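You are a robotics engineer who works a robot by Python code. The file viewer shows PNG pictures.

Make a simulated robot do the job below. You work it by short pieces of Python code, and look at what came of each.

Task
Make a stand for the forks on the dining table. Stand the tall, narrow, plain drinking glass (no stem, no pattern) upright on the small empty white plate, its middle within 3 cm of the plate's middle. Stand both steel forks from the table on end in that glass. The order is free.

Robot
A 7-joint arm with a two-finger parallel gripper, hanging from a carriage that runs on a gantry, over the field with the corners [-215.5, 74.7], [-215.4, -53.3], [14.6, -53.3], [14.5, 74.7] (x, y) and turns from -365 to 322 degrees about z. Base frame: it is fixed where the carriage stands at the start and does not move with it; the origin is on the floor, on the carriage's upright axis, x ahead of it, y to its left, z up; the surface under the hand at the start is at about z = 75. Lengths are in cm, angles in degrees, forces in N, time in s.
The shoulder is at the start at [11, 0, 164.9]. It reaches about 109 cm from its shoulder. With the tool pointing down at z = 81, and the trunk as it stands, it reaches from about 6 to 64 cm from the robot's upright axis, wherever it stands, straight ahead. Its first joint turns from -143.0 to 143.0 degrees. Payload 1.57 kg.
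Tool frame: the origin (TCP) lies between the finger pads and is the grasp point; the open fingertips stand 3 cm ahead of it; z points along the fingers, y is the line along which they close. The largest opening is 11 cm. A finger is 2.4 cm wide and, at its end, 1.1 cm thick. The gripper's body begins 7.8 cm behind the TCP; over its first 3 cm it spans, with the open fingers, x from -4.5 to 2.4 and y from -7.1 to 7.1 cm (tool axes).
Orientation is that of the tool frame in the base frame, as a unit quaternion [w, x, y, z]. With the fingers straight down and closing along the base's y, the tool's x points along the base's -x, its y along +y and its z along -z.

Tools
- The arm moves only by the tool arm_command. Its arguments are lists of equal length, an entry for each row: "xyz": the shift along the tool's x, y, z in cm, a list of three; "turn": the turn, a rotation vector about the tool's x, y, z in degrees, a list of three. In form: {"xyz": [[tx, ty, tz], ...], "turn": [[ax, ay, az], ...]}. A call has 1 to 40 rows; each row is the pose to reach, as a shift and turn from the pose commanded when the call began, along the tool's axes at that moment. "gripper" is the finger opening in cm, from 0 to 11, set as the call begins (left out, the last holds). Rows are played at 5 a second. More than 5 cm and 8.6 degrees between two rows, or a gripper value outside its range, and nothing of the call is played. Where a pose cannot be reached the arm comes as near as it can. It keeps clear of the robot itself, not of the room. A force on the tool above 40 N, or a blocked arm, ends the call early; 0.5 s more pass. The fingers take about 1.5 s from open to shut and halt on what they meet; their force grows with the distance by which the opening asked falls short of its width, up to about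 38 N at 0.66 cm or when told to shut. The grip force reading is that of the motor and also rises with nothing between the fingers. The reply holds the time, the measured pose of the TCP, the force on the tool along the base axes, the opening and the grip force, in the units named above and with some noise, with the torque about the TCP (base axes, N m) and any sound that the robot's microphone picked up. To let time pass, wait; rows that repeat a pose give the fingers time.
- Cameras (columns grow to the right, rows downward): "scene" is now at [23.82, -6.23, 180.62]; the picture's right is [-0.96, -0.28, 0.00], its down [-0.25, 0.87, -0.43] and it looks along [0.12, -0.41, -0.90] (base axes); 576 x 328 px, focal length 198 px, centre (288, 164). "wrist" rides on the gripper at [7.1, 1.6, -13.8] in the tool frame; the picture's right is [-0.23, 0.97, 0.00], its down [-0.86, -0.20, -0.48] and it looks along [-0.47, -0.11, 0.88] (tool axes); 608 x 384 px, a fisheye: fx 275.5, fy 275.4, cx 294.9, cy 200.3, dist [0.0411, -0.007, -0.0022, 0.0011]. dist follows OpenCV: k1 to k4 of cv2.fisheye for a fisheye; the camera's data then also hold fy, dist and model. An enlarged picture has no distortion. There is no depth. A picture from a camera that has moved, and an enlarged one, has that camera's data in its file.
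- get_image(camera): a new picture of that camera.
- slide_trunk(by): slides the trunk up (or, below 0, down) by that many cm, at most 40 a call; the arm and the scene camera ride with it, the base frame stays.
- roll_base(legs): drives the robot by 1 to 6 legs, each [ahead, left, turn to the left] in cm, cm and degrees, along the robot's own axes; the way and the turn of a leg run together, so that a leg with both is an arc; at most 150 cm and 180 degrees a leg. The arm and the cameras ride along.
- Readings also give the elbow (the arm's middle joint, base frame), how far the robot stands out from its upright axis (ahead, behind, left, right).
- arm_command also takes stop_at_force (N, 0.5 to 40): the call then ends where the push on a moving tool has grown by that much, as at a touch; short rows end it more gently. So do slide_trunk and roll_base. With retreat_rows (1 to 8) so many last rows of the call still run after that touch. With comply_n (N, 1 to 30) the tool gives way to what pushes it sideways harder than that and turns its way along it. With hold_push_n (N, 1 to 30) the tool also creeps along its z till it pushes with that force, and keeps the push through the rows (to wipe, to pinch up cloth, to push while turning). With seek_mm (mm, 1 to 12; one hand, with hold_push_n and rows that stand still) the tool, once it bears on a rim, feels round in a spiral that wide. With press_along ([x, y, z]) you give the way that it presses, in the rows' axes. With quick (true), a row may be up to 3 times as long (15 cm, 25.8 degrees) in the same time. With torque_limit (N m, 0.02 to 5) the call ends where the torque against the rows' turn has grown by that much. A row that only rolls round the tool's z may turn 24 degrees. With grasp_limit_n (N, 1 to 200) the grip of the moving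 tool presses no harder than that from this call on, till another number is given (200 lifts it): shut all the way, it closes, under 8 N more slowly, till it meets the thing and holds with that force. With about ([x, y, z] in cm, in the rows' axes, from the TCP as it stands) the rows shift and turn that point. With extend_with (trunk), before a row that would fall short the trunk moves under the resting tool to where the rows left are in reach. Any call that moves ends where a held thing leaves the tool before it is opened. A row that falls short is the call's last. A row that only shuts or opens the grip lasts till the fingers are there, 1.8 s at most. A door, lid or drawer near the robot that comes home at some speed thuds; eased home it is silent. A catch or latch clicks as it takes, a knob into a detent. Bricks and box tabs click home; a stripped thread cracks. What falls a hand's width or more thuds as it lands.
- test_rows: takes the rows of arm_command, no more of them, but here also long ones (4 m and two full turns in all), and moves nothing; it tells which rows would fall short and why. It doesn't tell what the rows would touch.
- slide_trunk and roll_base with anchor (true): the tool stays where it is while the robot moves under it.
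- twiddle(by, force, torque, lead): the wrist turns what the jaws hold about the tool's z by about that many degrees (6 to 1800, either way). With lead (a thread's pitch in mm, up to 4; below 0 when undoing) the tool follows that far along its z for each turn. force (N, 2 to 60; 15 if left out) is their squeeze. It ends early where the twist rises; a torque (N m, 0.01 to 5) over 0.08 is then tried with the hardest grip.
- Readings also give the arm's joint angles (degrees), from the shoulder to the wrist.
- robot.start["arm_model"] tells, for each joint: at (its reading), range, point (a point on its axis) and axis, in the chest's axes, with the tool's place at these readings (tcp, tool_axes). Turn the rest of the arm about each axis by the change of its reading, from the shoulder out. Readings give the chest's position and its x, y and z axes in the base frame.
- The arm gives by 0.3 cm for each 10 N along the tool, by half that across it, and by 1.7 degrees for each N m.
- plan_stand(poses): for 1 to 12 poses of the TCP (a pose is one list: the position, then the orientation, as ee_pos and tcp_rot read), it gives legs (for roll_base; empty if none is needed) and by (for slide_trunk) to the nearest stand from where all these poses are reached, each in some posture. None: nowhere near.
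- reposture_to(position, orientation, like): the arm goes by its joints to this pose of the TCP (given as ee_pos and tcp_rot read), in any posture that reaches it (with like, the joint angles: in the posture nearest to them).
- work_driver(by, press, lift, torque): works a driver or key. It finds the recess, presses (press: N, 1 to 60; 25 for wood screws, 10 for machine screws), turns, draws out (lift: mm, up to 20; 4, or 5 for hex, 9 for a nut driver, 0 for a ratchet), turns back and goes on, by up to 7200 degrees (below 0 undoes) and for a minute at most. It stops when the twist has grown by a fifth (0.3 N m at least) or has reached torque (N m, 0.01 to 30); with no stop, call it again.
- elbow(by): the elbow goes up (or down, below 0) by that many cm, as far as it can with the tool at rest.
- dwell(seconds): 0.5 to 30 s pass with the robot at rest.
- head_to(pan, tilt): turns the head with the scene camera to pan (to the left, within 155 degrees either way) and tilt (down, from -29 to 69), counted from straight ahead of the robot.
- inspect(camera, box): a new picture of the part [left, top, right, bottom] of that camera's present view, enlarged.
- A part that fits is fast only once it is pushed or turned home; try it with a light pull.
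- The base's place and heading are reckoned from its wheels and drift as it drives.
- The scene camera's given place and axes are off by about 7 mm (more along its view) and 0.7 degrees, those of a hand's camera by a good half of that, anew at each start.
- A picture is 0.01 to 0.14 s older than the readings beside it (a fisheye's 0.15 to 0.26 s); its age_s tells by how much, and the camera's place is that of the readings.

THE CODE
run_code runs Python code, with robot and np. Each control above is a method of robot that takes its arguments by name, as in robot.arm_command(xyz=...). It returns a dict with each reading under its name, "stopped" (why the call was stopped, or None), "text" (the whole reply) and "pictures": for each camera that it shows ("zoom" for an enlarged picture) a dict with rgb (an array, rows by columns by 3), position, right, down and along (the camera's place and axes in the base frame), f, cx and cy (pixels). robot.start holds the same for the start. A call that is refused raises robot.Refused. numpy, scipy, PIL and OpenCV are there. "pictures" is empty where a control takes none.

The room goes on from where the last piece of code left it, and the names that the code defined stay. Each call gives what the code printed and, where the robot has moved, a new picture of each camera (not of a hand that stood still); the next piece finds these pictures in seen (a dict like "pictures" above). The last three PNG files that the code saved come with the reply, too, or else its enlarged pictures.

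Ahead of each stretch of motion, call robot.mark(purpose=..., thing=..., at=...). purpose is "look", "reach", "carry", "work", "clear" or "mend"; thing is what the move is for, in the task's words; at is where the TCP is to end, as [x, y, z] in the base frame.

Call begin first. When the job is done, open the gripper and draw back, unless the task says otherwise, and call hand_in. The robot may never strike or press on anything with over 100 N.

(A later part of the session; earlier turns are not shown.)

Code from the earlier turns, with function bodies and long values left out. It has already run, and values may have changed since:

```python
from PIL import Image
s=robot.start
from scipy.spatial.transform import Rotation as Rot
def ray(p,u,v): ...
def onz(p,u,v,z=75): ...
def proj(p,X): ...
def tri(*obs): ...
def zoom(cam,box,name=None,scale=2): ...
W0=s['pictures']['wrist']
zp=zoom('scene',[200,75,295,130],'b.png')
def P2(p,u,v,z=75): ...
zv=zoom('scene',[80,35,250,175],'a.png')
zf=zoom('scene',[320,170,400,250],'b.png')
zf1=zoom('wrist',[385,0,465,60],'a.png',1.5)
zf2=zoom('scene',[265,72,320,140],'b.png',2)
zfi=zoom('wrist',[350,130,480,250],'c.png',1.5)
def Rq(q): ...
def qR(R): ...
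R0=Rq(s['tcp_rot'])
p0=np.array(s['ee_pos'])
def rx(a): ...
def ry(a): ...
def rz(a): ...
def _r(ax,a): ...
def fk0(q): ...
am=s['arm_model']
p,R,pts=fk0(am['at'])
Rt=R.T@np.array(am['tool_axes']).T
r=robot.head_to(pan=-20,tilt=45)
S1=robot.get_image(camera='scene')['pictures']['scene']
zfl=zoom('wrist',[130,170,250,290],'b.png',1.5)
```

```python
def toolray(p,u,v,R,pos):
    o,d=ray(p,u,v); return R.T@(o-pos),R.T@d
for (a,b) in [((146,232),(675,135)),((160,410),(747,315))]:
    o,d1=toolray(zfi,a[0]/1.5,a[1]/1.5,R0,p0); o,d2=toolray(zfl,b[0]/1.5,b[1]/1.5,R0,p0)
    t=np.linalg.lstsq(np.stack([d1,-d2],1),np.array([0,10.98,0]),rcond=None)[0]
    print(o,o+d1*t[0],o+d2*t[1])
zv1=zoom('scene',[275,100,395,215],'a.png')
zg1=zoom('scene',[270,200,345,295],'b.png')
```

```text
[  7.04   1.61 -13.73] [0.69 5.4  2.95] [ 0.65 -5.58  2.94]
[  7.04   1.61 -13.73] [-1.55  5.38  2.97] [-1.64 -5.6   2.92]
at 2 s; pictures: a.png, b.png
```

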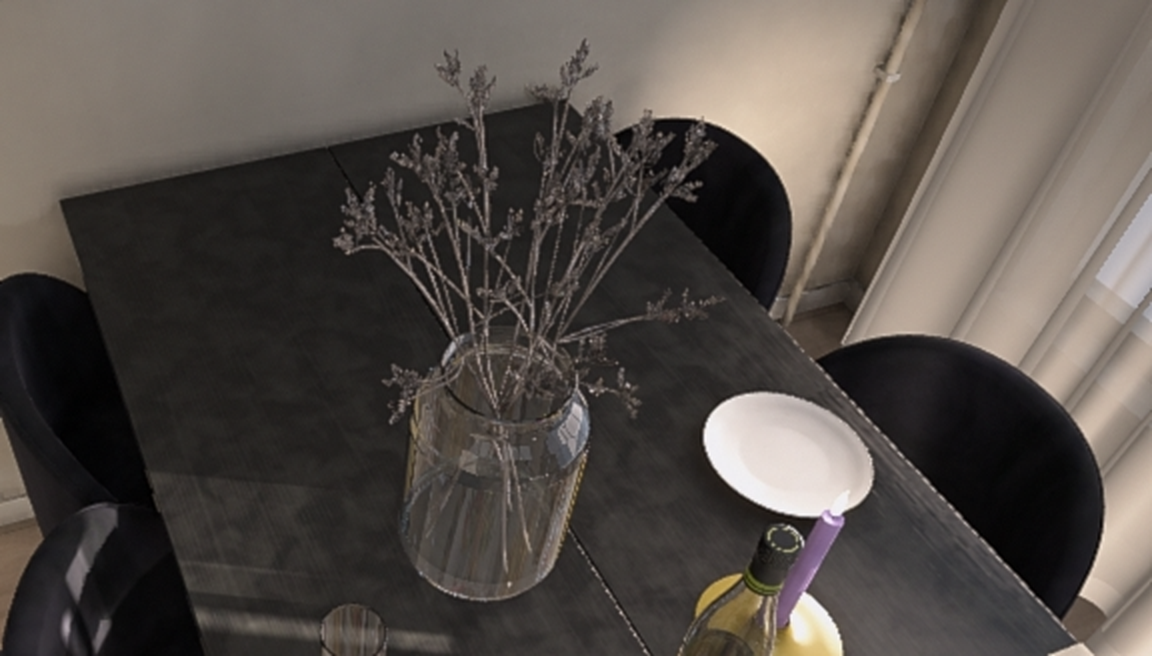

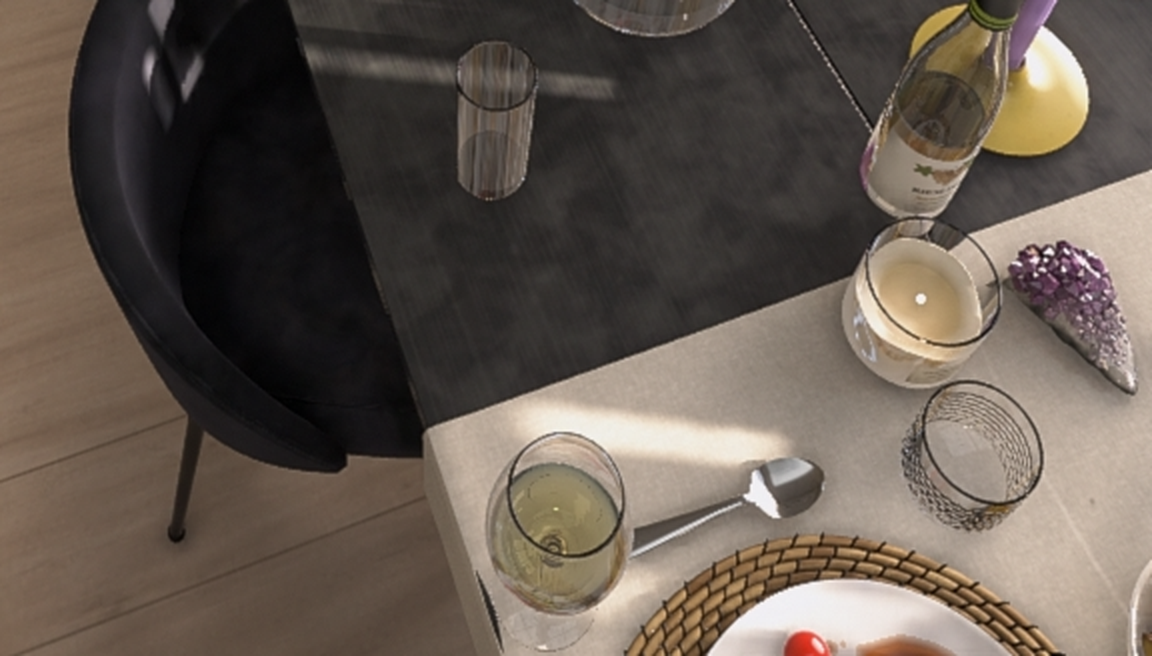

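```python
for n,a,b in [('left low',(545,495),(393,420)),('right low',(718,343),(635,413)),('right mid',(698,206),(722,299)),('left tip',(312,396),(341,247)),('top',(345,43),(585,40)),('r top',(532,58),(702,120)),('l top',(210,140),(445,50))]:
    print(n,tri((zv,a[0]/2,a[1]/2),(zv1,b[0]/2,b[1]/2)))
print('bottle',tri((zp,184,202.5),(zv1,783/2,538/2)),'flame',tri((zp,204,119),(zv1,849/2,490/2)))
print('glass',P2(zg1,493,168),P2(zg1,497,75,89.5),P2(zg1,457,75,89.5),P2(zg1,538,75,89.5),'wineB',P2(zg1,550,607),P2(zg1,566,494,96))
Rt=np.round(Rt)
LIM=np.array(am['range'])
def fk(q,B):
    # B=(x,y,heading,chest z)
    p,R,pts=fk0(q); Rb=_r(2,B[2]); o=np.array([B[0],B[1],B[3]])
    return o+Rb@p, Rb@R@Rt, o+pts@Rb.T
def ori(head,tilt,top):
    # tool z leans by tilt toward heading; top: camera on the upper side
    z=np.array([np.sin(np.radians(tilt)),0,-np.cos(np.radians(tilt))]); x=np.array([np.cos(np.radians(tilt)),0,np.sin(np.radians(tilt))])*(1 if top else -1)
    return _r(2,head)@np.stack([x,np.cross(z,x),z],1)
Wq=np.array([1,3,2,4,1,3,1.])
def err(q,B,P,Rg):
    p,R,_=fk(q,B); return np.r_[P-p,Rot.from_matrix(Rg@R.T).as_rotvec()*30]
from scipy.optimize import least_squares
def ik(q0,B,P,Rg,w=0.003):
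    q0=np.clip(q0,LIM[:,0]+.01,LIM[:,1]-.01)
    r=least_squares(lambda q:np.r_[err(q,B,P,Rg),w*Wq*(q-q0)],q0,bounds=(LIM[:,0],LIM[:,1]),xtol=1e-5,ftol=1e-5,max_nfev=60)
    return r.x,np.linalg.norm(r.fun[:6])
OB={'bottle':(69,-61,3.8,106),'candle':(74,-74.7,1.5,101),'vase':(98.5,-51,10,102),'wineA':(45.3,-102,4.6,96.5),'wineB':(47,-21,4.6,96.5),'cglass':(58.3,-53.4,5.5,87),'tumbA':(47.9,-74.8,4.1,82.5),'tumbB':(47.8,-51,4.1,82.5)}
def dcyl(P,o):
    dr=np.maximum(np.hypot(P[:,0]-o[0],P[:,1]-o[1])-o[2],0); dz=np.maximum(P[:,2]-o[3],0); return np.hypot(dr,dz)
HS=np.array([[0,5,-10,3.5],[0,-5,-10,3.5],[-1,0,-11,4],[7.1,1.6,-15,3],[0,0,-17,5],[0,0,0,2.5]])
def clear(q,B):
    p,R,pts=fk(q,B); C=np.r_[pts[:-1],p+HS[:,:3]@R.T]; r=np.r_[np.full(len(pts)-1,6.),HS[:,3]]
    d={k:round(float((dcyl(C,o)-r).min()),1) for k,o in OB.items()}
    return sorted(d.items(),key=lambda t:t[1])[:2]
B0=(-0.1,-0.13,0,156.44)
rng=np.random.default_rng(0)
def sols(B,P,Rg,n=10):
    out=[]
    for i in range(n):
        q,e=ik(rng.uniform(LIM[:,0],LIM[:,1])*0.8,B,np.array(P,float),Rg)
        if e<0.1: out.append(q)
    for q in sorted(out,key=lambda q:q[4]): print('   ',q.round(0),clear(q,B))
for top in (0,1):
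    print('fork1',top); sols(B0,[-4.5,-32.2,78.2],ori(-16,33,top))
for top in (0,1):
    B=(14.5,-53,0,150)
    print('glass ins',top); sols(B,[82,-28,95],ori(20,45,top))
    print('plate',top); sols(B,[94.5,-91.3,86],ori(0,45,top))
    print('fork2',top); sols(B,[50.9,-88,78.2],ori(-90,30,top))
```

```text
left low (array([103.8 , -40.12,  93.23]), [0.4, 0.4])
right low (array([ 95.66, -65.08,  93.24]), [0.31, 0.31])
right mid (array([101.89, -78.4 , 100.59]), [0.43, 0.43])
left tip (array([101.37, -32.38, 121.03]), [0.23, 0.23])
top (array([115.6 , -63.58, 127.61]), [0.27, 0.27])
r top (array([108.71, -74.66, 120.26]), [0.38, 0.38])
l top (array([119.32, -50.15, 127.09]), [0.19, 0.19])
bottle (array([ 74.93, -68.02,  95.83]), [0.43, 0.43]) flame (array([ 79.86, -81.53,  91.58]), [0.52, 0.52])
glass [ 82.67 -26.97  75.  ] [ 82.88 -26.98  89.5 ] [ 83.96 -24.03  89.5 ] [ 81.77 -30.    89.5 ] wineB [ 50.83 -18.55  75.  ] [ 51.79 -18.69  96.  ]
fork1 0
    [ -11.  -19.   15.   10. -164.  -14. -139.] [('wineB', 45.6), ('tumbB', 49.0)]
    [ -19.  -20.   11.   11. -156.  -14. -145.] [('wineB', 45.6), ('tumbB', 49.0)]
    [ -30.  -21.    6.   12. -145.  -14. -155.] [('wineB', 45.6), ('tumbB', 49.0)]
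    [ -85.   -5.  -20.   -9. -106.  -27. -126.] [('wineB', 44.9), ('tumbB', 49.0)]
    [ 71.   9.  26.  -3. -94.  26.  30.] [('wineB', 43.1), ('tumbB', 49.0)]
    [ 141.    6.   -1.   14.   26.  -31. -128.] [('wineB', 42.0), ('tumbB', 49.0)]
    [-24. -20.   9.  11.  30.  14.  30.] [('wineB', 45.6), ('tumbB', 49.0)]
    [-53.  -6.  -7. -13.  42.  30.  55.] [('wineB', 43.3), ('tumbB', 49.0)]
    [  27.   -6.   25.   -0.  145.  -24. -131.] [('wineB', 45.6), ('tumbB', 49.0)]
fork1 1
    [ -98.  -14.  -24.    6. -108.  -24.   22.] [('wineB', 44.9), ('tumbB', 49.0)]
    [  95.    5.   20.    9. -106.   27. -126.] [('wineB', 44.9), ('tumbB', 49.0)]
    [ -19.   -5.   11.  -13.    2.   31. -134.] [('wineB', 41.1), ('tumbB', 49.0)]
    [125.  21.   7. -12.  48. -16.  14.] [('wineB', 45.6), ('tumbB', 49.0)]
    [119.   6.  11.  12.  51. -29.  56.] [('wineB', 44.1), ('tumbB', 49.0)]
    [117.   6.  11.  12.  52. -29.  56.] [('wineB', 44.2), ('tumbB', 49.0)]
    [116.   6.  12.  12.  54. -29.  56.] [('wineB', 44.3), ('tumbB', 49.0)]
    [102.   5.  18.  10.  68. -27.  55.] [('wineB', 44.8), ('tumbB', 49.0)]
    [ 23.  -9.  25.   2. 153. -22.  52.] [('wineB', 45.6), ('tumbB', 49.0)]
glass ins 0
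    [ -66.   -1.   36.   20. -142.   17. -129.] [('vase', 13.2), ('bottle', 14.0)]
    [-28.   4.   2.  25.  -3. -22.   8.] [('vase', 13.2), ('wineB', 15.4)]
    [-47.   3.  22.  24.  21. -21.  34.] [('vase', 13.2), ('bottle', 13.9)]
    [-54.   2.  27.  23.  27. -20.  41.] [('vase', 13.2), ('bottle', 13.5)]
plate 0
fork2 0
    [108. -10. -34.  17. -87.  -9.   9.] [('tumbA', 2.2), ('wineA', 8.0)]
    [ 99.  -8. -32.  18. -81. -11.  14.] [('tumbA', 2.2), ('wineA', 8.0)]
    [ 96.  -7. -32.  19. -79. -11.  16.] [('tumbA', 2.2), ('wineA', 8.0)]
    [ 47.  -1.  -7.  23. -36. -23.  46.] [('tumbA', 2.2), ('wineA', 8.0)]
    [-15.  -7.  33.  20.  37. -24. 108.] [('tumbA', 2.2), ('wineA', 8.0)]
    [  91.   -6.  -30.   19.  105.   12. -162.] [('tumbA', 2.2), ('wineA', 8.0)]
glass ins 1
    [ -67.   -1.   36.   20. -141.   17.   52.] [('vase', 13.2), ('bottle', 14.1)]
    [ 16.  -1. -36.  20. -47. -15. 142.] [('vase', 13.2), ('wineB', 16.8)]
    [ -6.   3. -21.  24. -28. -20. 160.] [('vase', 13.2), ('wineB', 13.7)]
    [ 16.  -1. -36.  20. 133.  15. -38.] [('vase', 13.2), ('wineB', 16.8)]
    [-12.   3. -15.  24. 159.  21. -13.] [('vase', 13.2), ('wineB', 13.6)]
    [-17.   4. -10.  25. 164.  22.  -7.] [('vase', 13.2), ('wineB', 14.0)]
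plate 1
fork2 1
    [  77.   -3.  -25.   21.  -63.  -16. -155.] [('tumbA', 1.8), ('wineA', 8.0)]
    [  50.   -1.  -10.   23.  -39.  -22. -137.] [('tumbA', 1.8), ('wineA', 8.0)]
    [  31.   -1.    5.   24.  -17.  -26. -118.] [('tumbA', 1.8), ('wineA', 8.0)]
    [  7.  -3.  23.  23.  15. -26. -90.] [('tumbA', 1.8), ('wineA', 8.0)]
    [-25.  -9.  36.  19.  47. -22. -65.] [('tumbA', 1.8), ('wineA', 8.0)]
    [ 73.  -3. -23.  21. 120.  17.  28.] [('tumbA', 1.8), ('wineA', 8.0)]
    [ 72.  -3. -23.  21. 120.  17.  28.] [('tumbA', 1.8), ('wineA', 8.0)]
    [ 37.  -1.   1.  24. 156.  25.  56.] [('tumbA', 1.8), ('wineA', 8.0)]
at 2 s; pictures: none, as the robot has not moved
```

```python
OB['wineB']=(51,-19,4.6,97)
for top in (0,1):
    print(robot.plan_stand(poses=[[94.5,-91.3,86]+qR(ori(0,45,top)),[94.5,-91.3,106]+qR(ori(0,45,top))])['text'])
for cz in (138,130):
  for hd,tl in ((-20,45),(0,45),(10,55)):
    B=(14.5,-53,-25,cz)
    print('plate',cz,hd,tl); sols(B,[94.5,-91.3,86],ori(hd,tl,0),8)
```

```text
legs: [[14.55, -52.96, 0.0]]
by: -40.0
legs: [[14.55, -52.96, 0.0]]
by: -40.0
plate 138 -20 45
    [ 44.  23. -26.  -3. -33.  -7.  19.] [('candle', 3.7), ('bottle', 12.4)]
    [  6.  31.  -3. -15. -24.   4.  20.] [('candle', 4.1), ('bottle', 12.9)]
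    [ 15.  15.  -9.  12.  -4. -16. -11.] [('candle', 2.5), ('bottle', 8.0)]
    [  9.  15.  -4.  12.   2. -17. -11.] [('candle', 2.5), ('bottle', 8.1)]
    [ -6.  15.   6.  12.  16. -17.  -9.] [('candle', 2.6), ('bottle', 8.3)]
    [-24.  16.  18.   9.  33. -15. -13.] [('candle', 2.6), ('bottle', 8.1)]
    [-137.  -24.   25.    4.  145.   -6.   24.] [('candle', 3.8), ('bottle', 12.6)]
plate 138 0 45
    [   2.   18.    5.    9. -143.   18.  133.] [('candle', 8.4), ('bottle', 12.8)]
    [  -2.   29.    8.  -10. -105.    9.   78.] [('candle', 9.3), ('bottle', 17.1)]
    [   4.   29.    4.  -11. -102.    9.   76.] [('candle', 9.4), ('bottle', 17.6)]
    [  10.   30.   -0.  -11. -101.    8.   76.] [('candle', 9.5), ('bottle', 17.9)]
    [ 38.  21. -17.   2.  15. -13. -45.] [('candle', 9.1), ('bottle', 16.2)]
    [ 24.  18.  -9.   8.  19. -17. -45.] [('candle', 8.7), ('bottle', 13.7)]
    [  1.  18.   6.   9.  38. -18. -47.] [('candle', 8.4), ('bottle', 12.7)]
    [-20.  25.  19.  -4.  63. -14. -82.] [('candle', 8.8), ('bottle', 12.8)]
plate 138 10 55
    [  11.   19.    2.    4. -121.   17.  101.] [('candle', 11.9), ('wineA', 13.3)]
    [  -5.   21.   12.    1. -106.   17.   89.] [('candle', 11.5), ('bottle', 14.8)]
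    [ 24.  20.  -6.   3.  51. -15. -79.] [('candle', 12.1), ('wineA', 13.0)]
    [ 22.  19.  -4.   4.  52. -16. -79.] [('candle', 12.1), ('wineA', 13.0)]
    [ 14.  19.   0.   5.  56. -16. -78.] [('candle', 11.9), ('wineA', 13.2)]
    [ 30.  23.  -9.  -3.  64. -12. -95.] [('candle', 12.4), ('wineA', 14.3)]
plate 130 -20 45
    [-124.  -22.   34.   -0.  -32.   12. -167.] [('candle', 3.4), ('bottle', 12.0)]
    [ -3.  15.   5.  17.  13. -22.  -6.] [('candle', 2.2), ('bottle', 8.6)]
    [ -7.  15.   8.  16.  17. -22.  -5.] [('candle', 2.3), ('bottle', 8.8)]
    [-26.  15.  22.  13.  34. -20.  -5.] [('candle', 2.4), ('bottle', 8.9)]
    [-28.  15.  23.  13.  35. -19.  -6.] [('candle', 2.4), ('bottle', 8.8)]
    [ 35.  35. -26. -14.  36.   0. -20.] [('candle', 4.0), ('bottle', 12.7)]
    [ 38.  15. -25.  12. 154.  19. 169.] [('candle', 2.3), ('bottle', 7.8)]
plate 130 0 45
    [ -34.   21.   28.    3. -121.   19.  122.] [('candle', 7.3), ('bottle', 8.9)]
    [-128.  -21.   27.   -3.    3.   15.  146.] [('candle', 9.0), ('wineA', 14.6)]
    [  8.  17.   2.  14.  28. -23. -36.] [('candle', 7.8), ('bottle', 13.1)]
    [-10.  17.  15.  12.  45. -22. -37.] [('candle', 7.9), ('bottle', 13.1)]
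    [-12.  17.  16.  12.  46. -22. -38.] [('candle', 7.9), ('bottle', 13.0)]
    [ 44.  31. -25.  -8.  48.  -7. -58.] [('candle', 9.5), ('bottle', 18.5)]
plate 130 10 55
    [  15.   17.    0.   12. -135.   21.  122.] [('wineA', 10.8), ('candle', 11.6)]
    [  49.   27.  -23.   -5. -120.   10.   94.] [('candle', 12.5), ('wineA', 12.9)]
    [ -27.   23.   26.   -1. -105.   20.   92.] [('candle', 9.7), ('bottle', 11.0)]
    [ -25.   21.   25.    2. -104.   20.   99.] [('candle', 9.8), ('bottle', 11.6)]
    [ 19.  33.  -3. -14. -86.  13.  54.] [('candle', 12.5), ('wineA', 16.1)]
    [ 39.  18. -16.   8.  27. -19. -61.] [('wineA', 10.8), ('candle', 11.9)]
    [ 18.  17.  -2.  12.  42. -21. -58.] [('wineA', 10.8), ('candle', 11.6)]
at 2 s; pictures: scene, wrist
```

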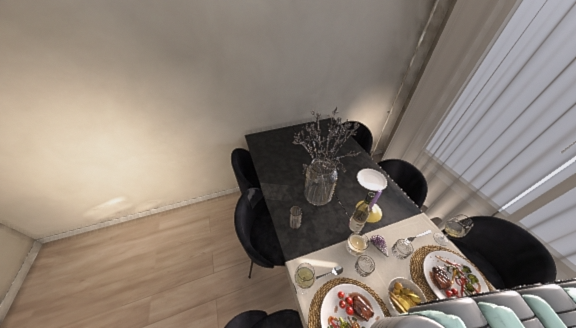

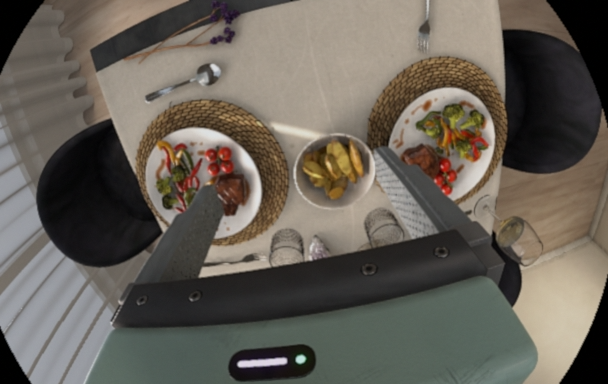

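```python
zA=zoom('wrist',[385,0,470,6],'a.png',2)
print({k:v for k,v in zA.items() if k!='rgb'})
```

```text
{'position': array([  8.28, -61.67, 130.33]), 'right': array([0.23, 0.97, 0.  ]), 'down': array([ 0.86, -0.2 ,  0.48]), 'along': array([ 0.47, -0.11, -0.88]), 'f': 1225.5, 'cx': -491.3, 'cy': 1462.8, 'age_s': 0.184}
at 2 s; pictures: a.png
```

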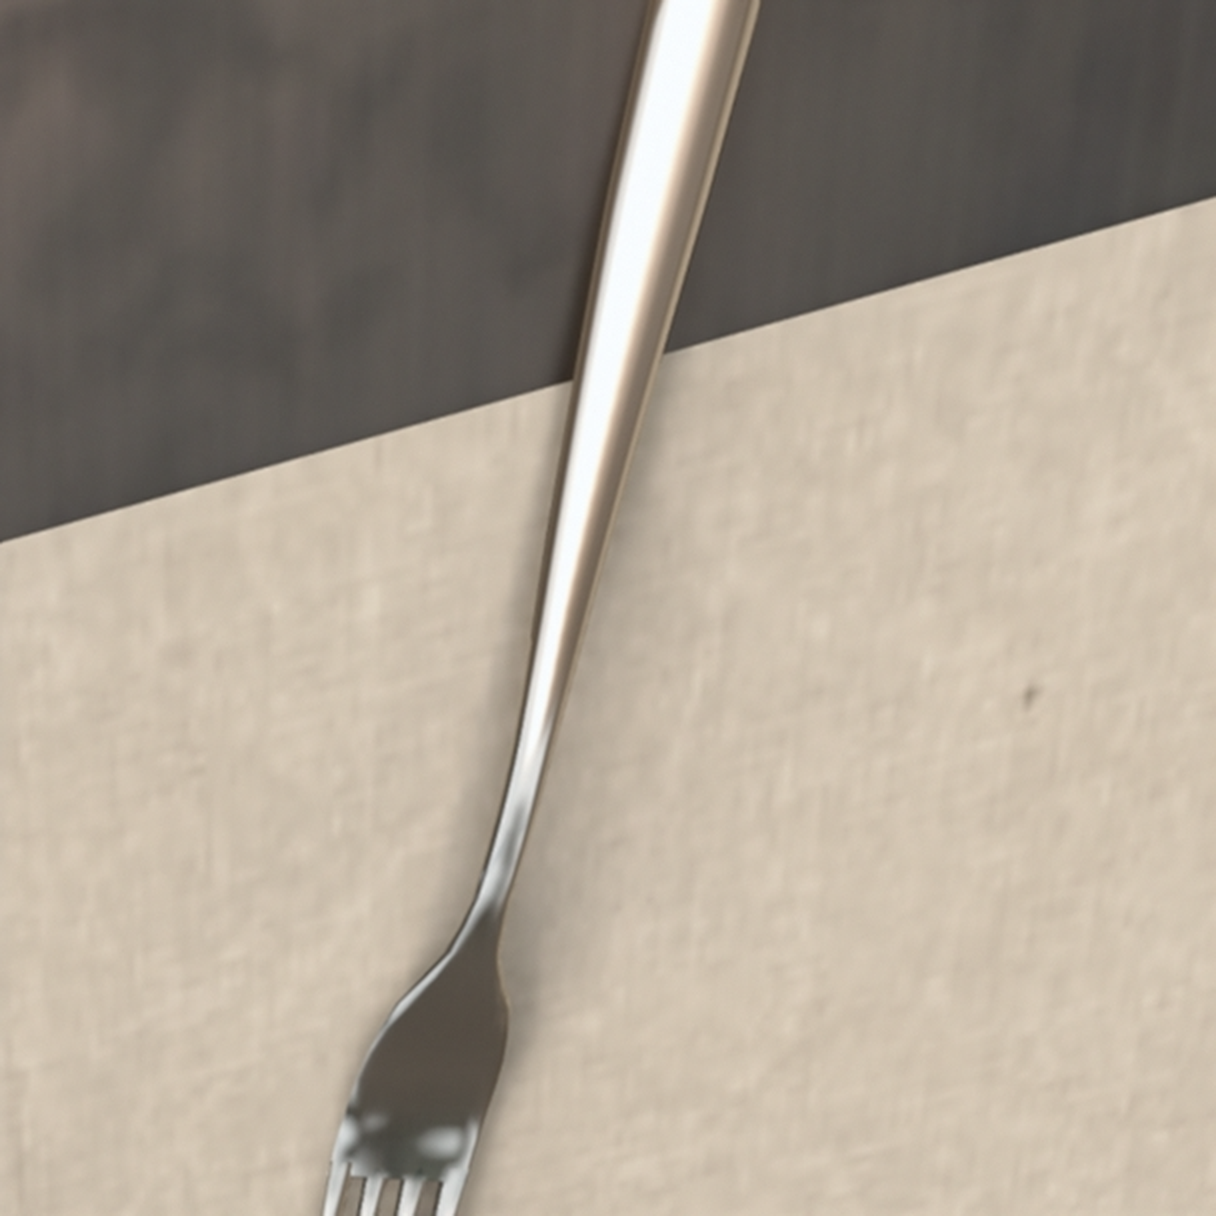

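```python
zB=zoom('wrist',[365,0,490,6],'a.png',2)
```

```text
at 2 s; pictures: a.png
```

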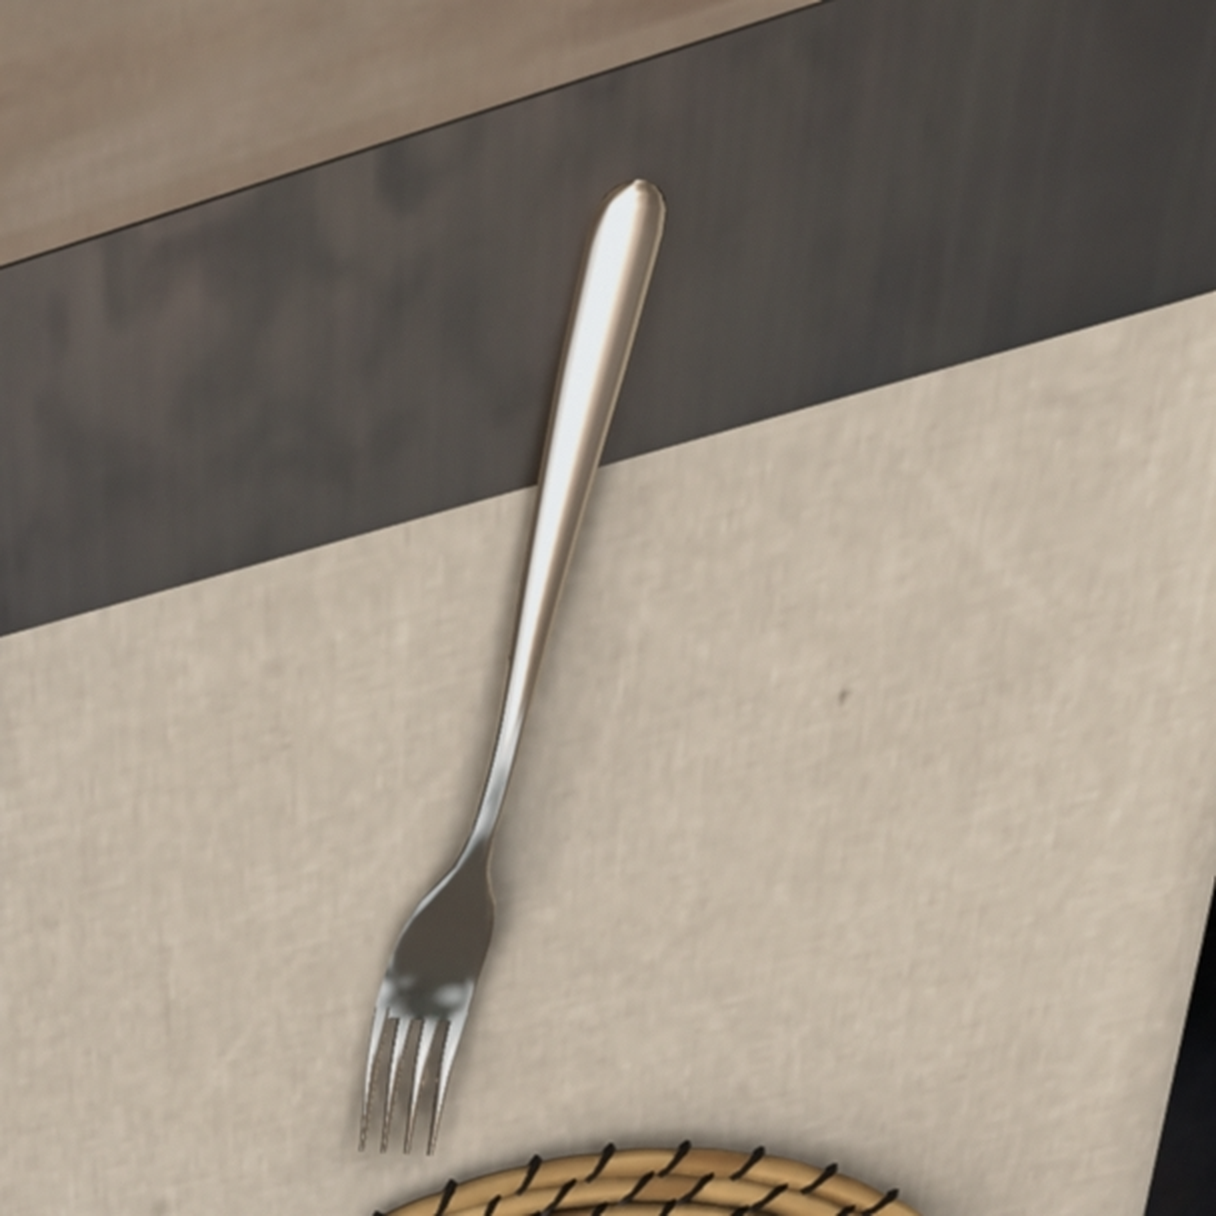

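```python
E1=P2(zB,641,179,75.2);H1=P2(zB,426,1000,75.25)
d1=(H1-E1);d1[2]=0;d1/=np.linalg.norm(d1);n1=np.array([-d1[1],d1[0],0]);hd1=np.degrees(np.arctan2(d1[1],d1[0]))
print(E1,H1,hd1)
for u,v in[(628,230),(607,320),(568,475),(537,600),(518,700),(500,780),(483,840),(465,885),(442,945),(422,1020),(396,1152)]:
    o,d=ray(zB,u/2,v/2);X=o+d*((E1-o)@n1)/(d@n1);print(round((X-E1)@d1,1),round(X[2],2))
from scipy.interpolate import PchipInterpolator
from scipy.spatial.transform import Slerp
def path(way,v=4.0,w=7.5,ease=3):
    # way: list of (pos,R); smooth path, sampled to rows with eased ends
    P=np.array([p for p,_ in way],float);Rs=Rot.from_matrix([R for _,R in way])
    ang=np.degrees((Rs[:-1].inv()*Rs[1:]).magnitude())
    c=np.maximum(np.linalg.norm(np.diff(P,axis=0),axis=1)/v,ang/w)+1e-6
    t=np.r_[0,np.cumsum(c)];f=PchipInterpolator(t,P);sl=Slerp(t,Rs)
    tt=np.linspace(0,t[-1],600);tt[-1]=t[-1];Pd=f(tt);Rd=sl(tt)
    cc=np.maximum(np.linalg.norm(np.diff(Pd,axis=0),axis=1)/v,np.degrees((Rd[:-1].inv()*Rd[1:]).magnitude())/w)+1e-9
    S=np.r_[0,np.cumsum(cc)];n=1
    while True:
        sp=np.array([min(1,(i+1)/(ease+1),(n-i)/(ease+1)) for i in range(n)])
        if sp.sum()>=S[-1]:break
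        n+=1
    ts=np.clip(np.interp(np.cumsum(sp)/sp.sum()*S[-1],S,tt),0,t[-1])
    return [(f(x),sl(x).as_matrix()) for x in ts]
def rows(poses,cur):
    p,R=cur;xyz=[];turn=[];last=np.zeros(3)
    for P,Rg in poses:
        rv=Rot.from_matrix(R.T@Rg).as_rotvec(degrees=True);a=np.linalg.norm(rv)
        if a>1e-6:
            alt=rv*(a-360)/a
            if np.linalg.norm(alt-last)<np.linalg.norm(rv-last): rv=alt
        last=rv;xyz.append((R.T@(P-p)).round(3).tolist());turn.append(rv.round(3).tolist())
    return dict(xyz=xyz,turn=turn)
st=r
def cur(): return np.array(st['ee_pos']),Rq(st['tcp_rot'])
def show():
    print({k:st.get(k) for k in('stopped','t','ee_pos','tcp_rot','force','opening','grasp_force','joint angles','chest position')})
def go(poses,**kw):
    global st
    st=robot.arm_command(**rows(poses,cur()),**kw);show();return st
def Bnow():
    a=st['chest axes'][0];c=st['chest position'];return (c[0],c[1],np.degrees(np.arctan2(a[1],a[0])),c[2])
def sim(poses,B=None,q=None,every=3):
    B=B or Bnow();q=np.array(st['joint angles']) if q is None else q
    for i,(P,Rg) in enumerate(poses):
        q,e=ik(q,B,P,Rg)
        if i%every==0 or i==len(poses)-1 or e>0.2: print(i,P.round(0),q.round(0),round(e,2),clear(q,B))
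    return q
Rf1=ori(hd1,33,0)
corner=np.array([1.15,0,3.0])
G1=E1+d1*3.9;G1[2]=75.15;G1=G1-Rf1@corner
pre1=G1+np.array([0,0,6])-d1*1.0
print(G1,pre1)
pa=path([cur(),(pre1+np.array([1,-5,9]),ori(hd1,28,0)),(pre1,Rf1)])
q=sim(pa)
print(robot.test_rows(**rows(pa,cur())))
```

```text
[ -7.68 -30.98  75.2 ] [  7.14 -35.24  75.25] -16.019290575861206
0.8 75.22
2.3 75.36
5.0 75.46
7.3 75.56
9.3 75.97
10.9 76.16
12.1 76.1
13.0 75.76
14.2 75.34
15.9 75.33
19.0 75.87
[ -4.57 -31.88  78.29] [ -5.53 -31.6   84.29]
0 [ 15. -63. 116.] [  41.   32.   31.   -2.   -5.  -29. -102.] 0.0 [('tumbB', 43.4), ('tumbA', 43.6)]
2 [ 11. -59. 115.] [  42.   37.   36.   -7.  -18.  -24. -105.] 0.44 [('tumbB', 43.8), ('tumbA', 45.3)]
3 [  9. -57. 113.] [  47.   37.   36.   -8.  -16.  -23. -108.] 1.99 [('tumbB', 44.1), ('tumbA', 46.4)]
4 [  6. -54. 111.] [  53.   37.   36.   -9.  -15.  -22. -111.] 3.16 [('tumbB', 44.5), ('tumbA', 47.6)]
5 [  4. -51. 109.] [  59.   37.   36.  -11.  -13.  -21. -115.] 3.86 [('tumbB', 45.0), ('tumbA', 49.0)]
6 [  2. -49. 107.] [  66.   37.   36.  -14.  -12.  -19. -120.] 4.01 [('tumbB', 45.5), ('tumbA', 50.7)]
7 [  0. -46. 105.] [  74.   37.   36.  -16.  -11.  -16. -125.] 3.52 [('tumbB', 46.1), ('wineB', 52.3)]
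8 [ -1. -44. 102.] [  79.   36.   36.  -17.   -8.  -15. -130.] 2.9 [('tumbB', 47.3), ('wineB', 52.5)]
9 [ -3. -41.  99.] [  82.   35.   36.  -17.    1.  -15. -140.] 2.42 [('tumbB', 47.9), ('wineB', 52.3)]
10 [ -4. -39.  96.] [  85.   33.   36.  -17.   11.  -16. -150.] 1.59 [('tumbB', 48.5), ('wineB', 52.0)]
11 [ -5. -36.  93.] [  86.   30.   36.  -17.   21.  -16. -160.] 0.44 [('tumbB', 48.9), ('wineB', 51.4)]
12 [ -5. -34.  90.] [  90.   28.   32.  -17.   34.  -17. -168.] 0.0 [('tumbB', 49.4), ('wineB', 51.1)]
15 [ -6. -32.  84.] [  93.   22.   26.  -14.   50.  -20. -172.] 0.0 [('tumbB', 50.2), ('wineB', 50.8)]
{'stopped': None, 'text': 'every row is in reach', 'every row is in reach': '', 'pictures': {}}
at 2 s; pictures: scene, wrist
```

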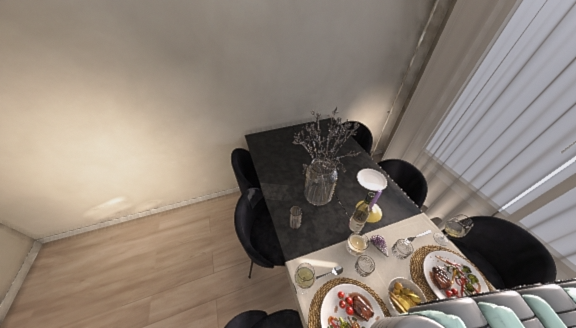

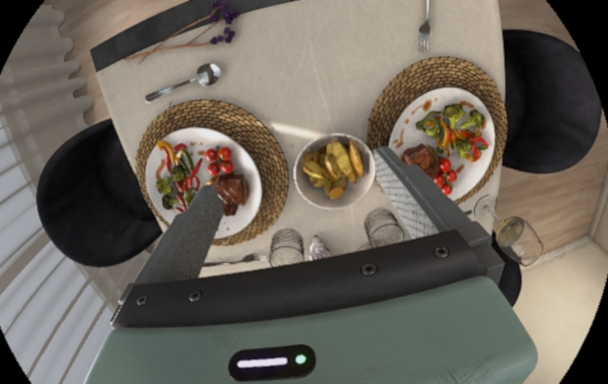

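```python
Rf1=ori(hd1,20,0)
G1=E1+d1*2.6;G1[2]=75.1;G1=G1-Rf1@corner
pre1=G1+np.array([0,0,5.5])
print(G1,pre1)
for mid in ([1,-54,98],[-3,-50,96],[2,-56,94]):
    pa=path([cur(),(np.array(mid),ori(hd1/2,10,0)),(pre1,Rf1)])
    q=sim(pa,every=2)
    print(robot.test_rows(**rows(pa+[(G1,Rf1)],cur()))['text'])
```

```text
[ -5.13 -31.72  78.31] [ -5.13 -31.72  83.81]
0 [ 15. -63. 116.] [  43.   32.   29.   -2.   -4.  -29. -101.] 0.0 [('tumbA', 43.1), ('tumbB', 43.2)]
2 [ 12. -62. 112.] [  45.   31.   31.   -2.    0.  -27. -105.] 0.0 [('tumbB', 42.6), ('tumbA', 42.9)]
4 [  7. -60. 107.] [  48.   29.   32.   -4.    8.  -25. -111.] 0.0 [('tumbB', 42.3), ('tumbA', 43.8)]
6 [  3. -57. 101.] [  51.   27.   34.   -5.   17.  -23. -118.] 0.0 [('tumbB', 42.6), ('tumbA', 45.7)]
8 [ -0. -52.  96.] [  53.   25.   34.   -7.   27.  -22. -126.] 0.0 [('tumbB', 43.3), ('wineB', 47.7)]
10 [ -2. -47.  91.] [  55.   23.   36.   -9.   37.  -20. -137.] 0.0 [('tumbB', 44.7), ('wineB', 47.1)]
12 [ -4. -40.  88.] [  60.   23.   36.  -12.   44.  -18. -151.] 0.0 [('tumbB', 46.7), ('wineB', 47.8)]
14 [ -5. -34.  85.] [  64.   22.   36.  -14.   52.  -18. -164.] 0.0 [('wineB', 47.9), ('tumbB', 48.8)]
16 [ -5. -32.  84.] [  65.   21.   36.  -15.   56.  -18. -169.] 0.0 [('wineB', 47.8), ('tumbB', 49.7)]
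every row is in reach
0 [ 15. -63. 116.] [  43.   32.   30.   -2.   -4.  -29. -102.] 0.0 [('tumbA', 43.3), ('tumbB', 43.3)]
2 [ 11. -62. 113.] [  44.   31.   31.   -2.   -1.  -28. -106.] 0.0 [('tumbB', 43.4), ('tumbA', 43.8)]
4 [  6. -60. 108.] [  47.   29.   34.   -3.    6.  -26. -112.] 0.0 [('tumbB', 44.0), ('tumbA', 45.6)]
6 [  1. -56. 103.] [  50.   28.   35.   -5.   13.  -24. -119.] 0.0 [('tumbB', 45.1), ('tumbA', 48.2)]
8 [ -2. -52.  98.] [  53.   26.   36.   -7.   21.  -22. -128.] 0.0 [('tumbB', 46.0), ('wineB', 48.4)]
10 [ -4. -46.  93.] [  59.   26.   36.  -10.   27.  -19. -138.] 0.0 [('tumbB', 46.3), ('wineB', 49.2)]
12 [ -5. -40.  88.] [  64.   25.   36.  -13.   37.  -17. -152.] 0.0 [('tumbB', 47.4), ('wineB', 49.5)]
14 [ -5. -34.  85.] [  68.   23.   36.  -15.   49.  -16. -165.] 0.0 [('tumbB', 48.9), ('wineB', 49.2)]
16 [ -5. -32.  84.] [  70.   22.   35.  -15.   54.  -17. -170.] 0.0 [('wineB', 49.0), ('tumbB', 49.7)]
every row is in reach
0 [ 15. -63. 116.] [  44.   32.   29.   -2.   -4.  -29. -101.] 0.0 [('tumbA', 42.9), ('tumbB', 43.0)]
2 [ 12. -63. 111.] [  47.   30.   28.   -2.    2.  -27. -103.] 0.0 [('tumbB', 41.6), ('tumbA', 41.7)]
4 [  8. -61. 105.] [  53.   28.   27.   -3.   10.  -25. -107.] 0.0 [('tumbB', 40.3), ('tumbA', 41.1)]
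6 [  5. -59.  98.] [  59.   25.   26.   -4.   20.  -23. -112.] 0.0 [('tumbB', 40.2), ('tumbA', 42.3)]
8 [  1. -55.  93.] [  63.   23.   26.   -5.   30.  -21. -120.] 0.0 [('tumbB', 41.5), ('tumbA', 45.4)]
10 [ -2. -48.  89.] [  61.   22.   30.   -7.   42.  -20. -133.] 0.0 [('tumbB', 43.3), ('wineB', 46.7)]
12 [ -4. -41.  86.] [  59.   21.   33.  -10.   52.  -19. -148.] 0.0 [('tumbB', 45.8), ('wineB', 46.1)]
14 [ -5. -35.  84.] [  58.   20.   36.  -13.   59.  -19. -161.] 0.0 [('wineB', 46.0), ('tumbB', 48.5)]
16 [ -5. -32.  84.] [  65.   21.   36.  -15.   57.  -18. -169.] 0.0 [('wineB', 47.7), ('tumbB', 49.7)]
every row is in reach
at 2 s; pictures: scene, wrist
```

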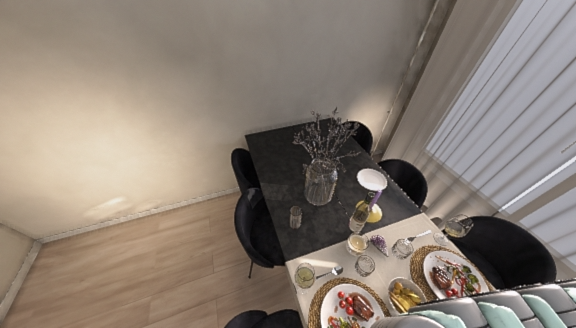

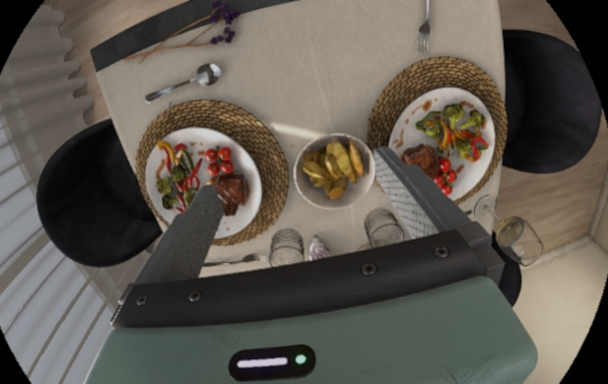

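```python
pa=path([cur(),(np.array([1,-54,98]),ori(hd1/2,10,0)),(pre1,Rf1)])
robot.mark(purpose='reach',thing='first steel fork',at=G1.round(1).tolist())
go(pa,gripper=4.0)
zC=zoom('wrist',[215,85,385,275],'a.png',2)
```

```text
{'stopped': None, 't': 5.5, 'ee_pos': [-5.25, -31.72, 83.79], 'tcp_rot': [0.172, 0.136, 0.976, -0.024], 'force': [0.0, 0.0, -0.1], 'opening': 4.05, 'grasp_force': 0.1, 'joint angles': [77.5, 24.0, 32.9, -16.0, 49.4, -14.6, -172.0], 'chest position': [-0.1, -0.13, 156.43]}
at 6 s; pictures: scene, wrist, a.png
```

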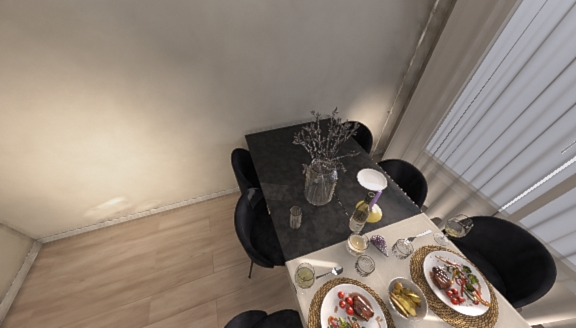

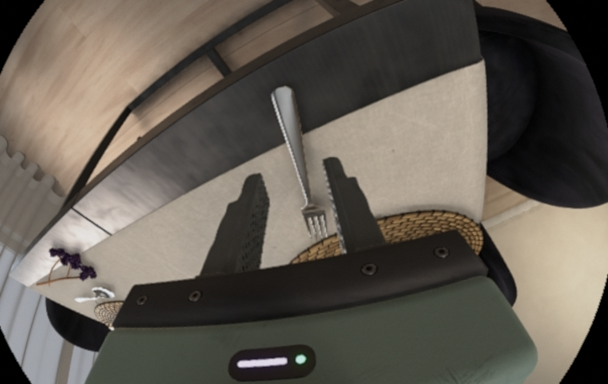

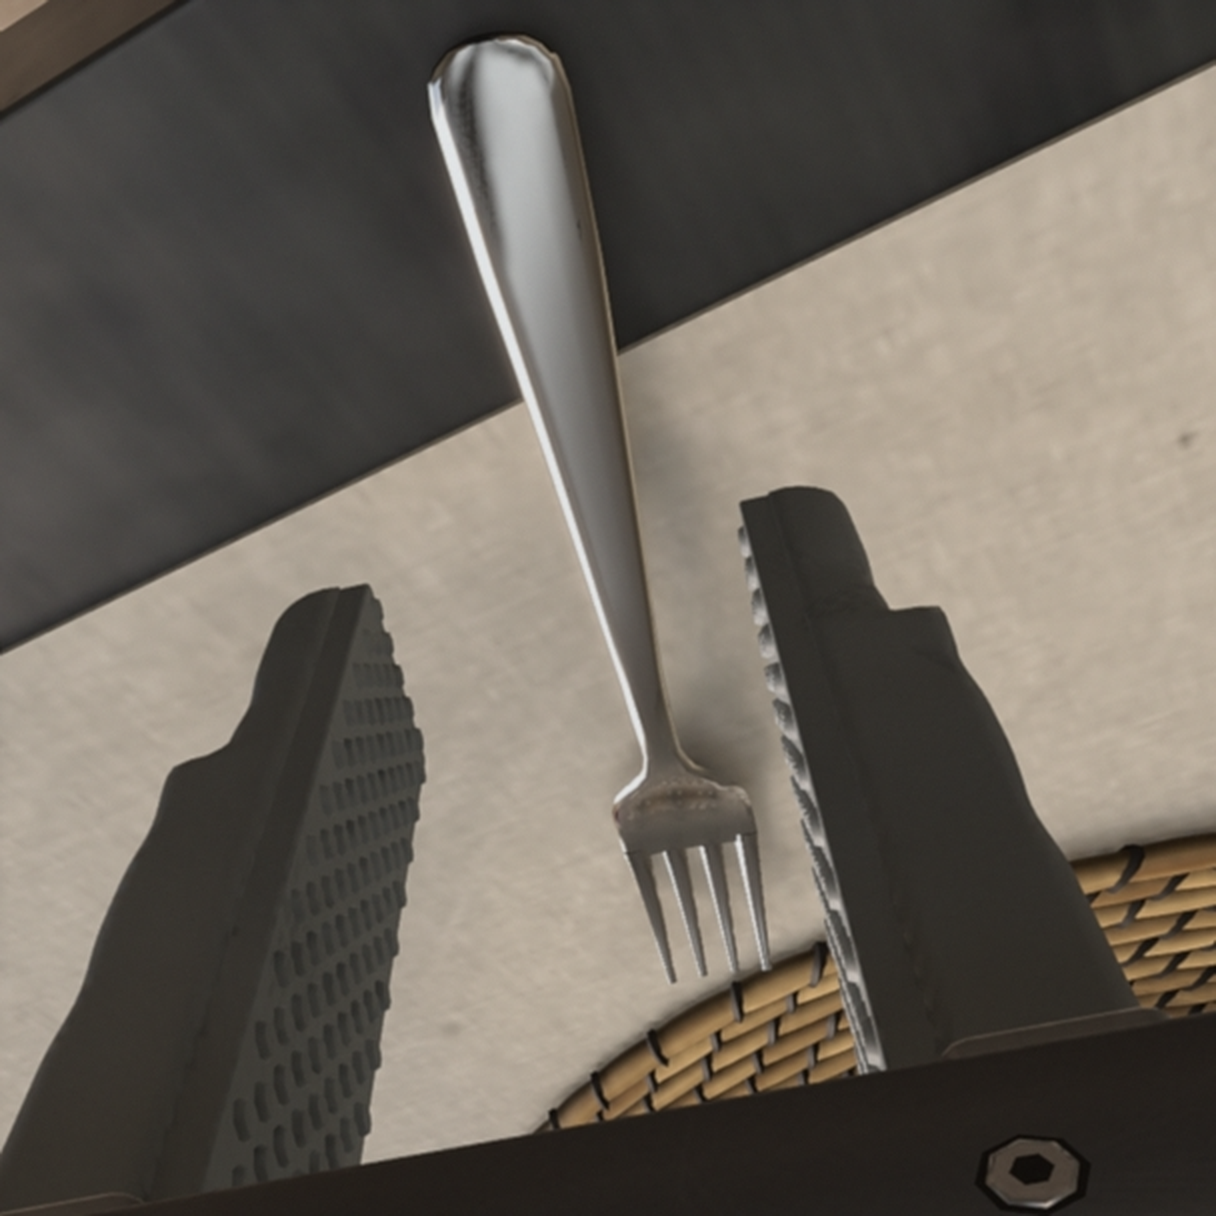

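```python
Rc_t=R0.T@np.stack([W0['right'],W0['down'],W0['along']],1)  # camera axes in tool frame
def fix(p,c):
    A=np.stack([p['right'],p['down'],p['along']],1);Rtool=A@Rc_t.T
    A2=Rtool@Rot.from_rotvec(c[3:6],degrees=True).as_matrix()@Rc_t
    o=dict(p);o['position']=p['position']+Rtool@c[:3];o['right'],o['down'],o['along']=A2.T;return o
pairs=[((zB,843,695),(zC,1187,439)),((zB,641,179),(zC,490,35)),((zB,362,1150),(zC,674,982)),((zB,431,1155),(zC,768,969)),((zB,420,1020),(zC,692,847))]
pC,RC=cur()
known=[(zfi,146/1.5,232/1.5,p0+R0@[1.15,5.49,3]),(zfl,675/1.5,135/1.5,p0+R0@[1.15,-5.49,3]),(zfi,160/1.5,410/1.5,p0+R0@[-1.15,5.49,3]),(zfl,747/1.5,315/1.5,p0+R0@[-1.15,-5.49,3])]
def resid(c,wk):
    out=[c[:3]/0.3*0.05,c[3:6]/0.35*0.05]
    for pr in pairs:
        ob=[(fix(p,c),u/2,v/2) for p,u,v in pr];X,_=tri(*ob)
        for p,u,v in ob:
            o,d=ray(p,u,v);out.append(np.cross(X-o,d))
    for p,u,v,X in known:
        o,d=ray(fix(p,c),u,v);out.append(wk*np.cross(X-o,d))
    return np.concatenate(out)
for wk in (None,0,1):
    c=np.zeros(6) if wk is None else least_squares(resid,np.zeros(6),args=(wk,)).x
    print(wk,c)
    for pr in pairs: print('  ',tri(*[(fix(p,c),u/2,v/2) for p,u,v in pr]))
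CAL=c
zCf=fix(zC,CAL)
for a,b in [((432,110),(572,80)),((480,270),(600,240)),((525,400),(620,370))]:
    A=P2(zCf,*a,75.3);Bb=P2(zCf,*b,75.3);print((A+Bb)/2,np.linalg.norm(A-Bb),((A+Bb)/2-pC)@n1)
```

```text
None [0. 0. 0. 0. 0. 0.]
   (array([  2.93, -24.84,  74.9 ]), [0.01, 0.01])
   (array([ -7.79, -30.87,  74.93]), [0.05, 0.05])
   (array([ 10.29, -37.23,  75.99]), [0.02, 0.02])
   (array([ 10.84, -35.4 ,  76.09]), [0.03, 0.03])
   (array([  7.53, -35.39,  75.16]), [0.05, 0.05])
0 [ 0.03  0.03  0.03 -0.09  0.11 -0.12]
   (array([  2.72, -24.76,  74.99]), [0.02, 0.02])
   (array([ -7.94, -30.78,  75.05]), [0.0, 0.0])
   (array([ 10.12, -37.08,  75.98]), [0.01, 0.01])
   (array([ 10.67, -35.24,  76.08]), [0.01, 0.01])
   (array([  7.36, -35.24,  75.18]), [0.02, 0.02])
1 [ 0.4   0.11  0.02 -0.04  0.21  0.1 ]
   (array([  2.38, -24.64,  74.86]), [0.01, 0.01])
   (array([ -8.31, -30.63,  74.96]), [0.01, 0.01])
   (array([  9.75, -36.99,  75.82]), [0.0, 0.0])
   (array([ 10.31, -35.16,  75.92]), [0.01, 0.01])
   (array([  6.99, -35.14,  75.02]), [0.03, 0.03])
[ -7.75 -30.8   75.3 ] 1.7154040712513168 0.19689882216803797
[ -5.65 -31.45  75.3 ] 1.605890042174064 0.14905431932646124
[ -3.65 -32.05  75.3 ] 1.3920549860255875 0.12600936598608664
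at 6 s; pictures: none, as the robot has not moved
```

```python
E1=np.array([-8.25,-30.67,75.])
G1=E1+d1*2.4;G1[2]=75.25;G1=G1-Rf1@corner
robot.mark(purpose='reach',thing='first steel fork',at=(G1-[0,0,.35]).round(1).tolist())
go(path([cur(),(G1,Rf1)],v=2.0,ease=2))
go([(G1-np.array([0,0,0.1*i]),Rf1) for i in range(1,8)],stop_at_force=2.5)
p,R=cur();print('corner',p+R@corner);print(st['text'])
zD=zoom('wrist',[215,85,385,275],'a.png',1.5)
```

```text
{'stopped': None, 't': 7.0, 'ee_pos': [-5.86, -31.56, 78.49], 'tcp_rot': [0.172, 0.135, 0.976, -0.023], 'force': [0.1, 0.2, 1.1], 'opening': 4.05, 'grasp_force': 0.0, 'joint angles': [71.2, 17.3, 28.2, -11.5, 68.0, -18.5, -164.9], 'chest position': [-0.1, -0.13, 156.45]}
{'stopped': "stopped in row 4: the force on the tool changed by as much as was asked; the commanded pose now lies on the row's line, as far along as the tool got", 't': 8.3, 'ee_pos': [-5.83, -31.25, 78.15], 'tcp_rot': [0.171, 0.139, 0.975, -0.024], 'force': [0.2, 0.4, 0.5], 'opening': 4.05, 'grasp_force': 0.1, 'joint angles': [71.5, 17.2, 28.0, -11.6, 68.7, -18.4, -165.2], 'chest position': [-0.1, -0.13, 156.44]}
corner [ -5.89 -31.23  74.94]
t: 8.3
ee_pos: [-5.83, -31.25, 78.15]
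tcp_rot: [0.171, 0.139, 0.975, -0.024]
force: [0.2, 0.4, 0.5]
ft_torque: [0.0, -0.03, 0.01]
opening: 4.05
grasp_force: 0.1
joint angles: [71.5, 17.2, 28.0, -11.6, 68.7, -18.4, -165.2]
elbow: [-4.44, -27.56, 122.9]
joints allow a turn about the tool's z of: [350.0, -10.0]
trunk travel left (down, up): [-50.2, 9.3]
robot x, y, heading: [-0.3, 0.42, -0.1]
stands out: [34.6, 19.2, 10.0, 36.5]
chest position: [-0.1, -0.13, 156.44]
chest axes: [[1.0, 0.0, 0.0], [0.0, 1.0, 0.0], [0.0, 0.0, 1.0]]
head pan, tilt: [-20.1, 45.0]
stopped in row 4: the force on the tool changed by as much as was asked; the commanded pose now lies on the row's line, as far along as the tool got
at 8 s; pictures: scene, wrist, a.png
```

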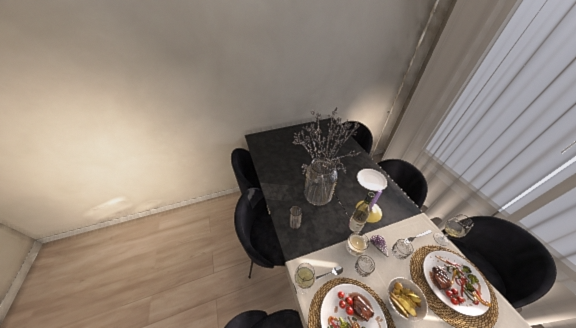

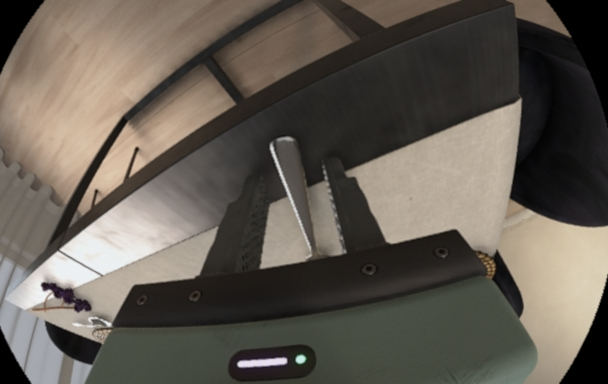

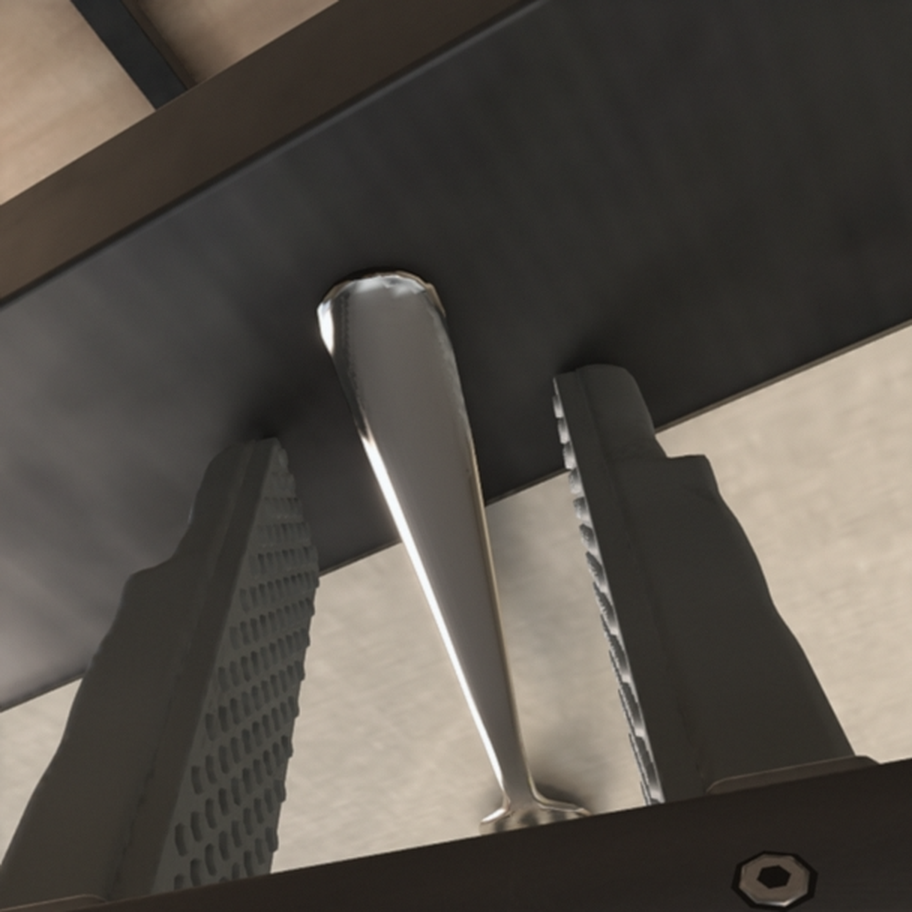

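```python
zE=zoom('wrist',[370,160,450,240],'a.png',1)
zDf=fix(zD,CAL)
# cloth edge: plane through camera C, cut with rays from D
o,a=ray(zCf,0,655/2);_,b=ray(zCf,608,62/2);n=np.cross(a,b)
for u,v in[(320,575),(487,502),(660,429),(911,324)]:
    o2,d=ray(zDf,u/1.5,v/1.5);print(o2+d*((o-o2)@n)/(d@n))
print(tri((zCf,245,17.5),(zDf,373/1.5,273/1.5)))
print(proj(fix(zE,CAL),[[2.38,-24.64,74.86]]))
```

```text
[ -3.46 -34.36  74.77]
[ -3.35 -31.22  74.66]
[ -3.36 -28.22  74.72]
[ -3.41 -24.37  74.86]
(array([ -8.16, -30.61,  74.69]), [0.07, 0.07])
[[278.47 302.93]]
at 8 s; pictures: a.png
```

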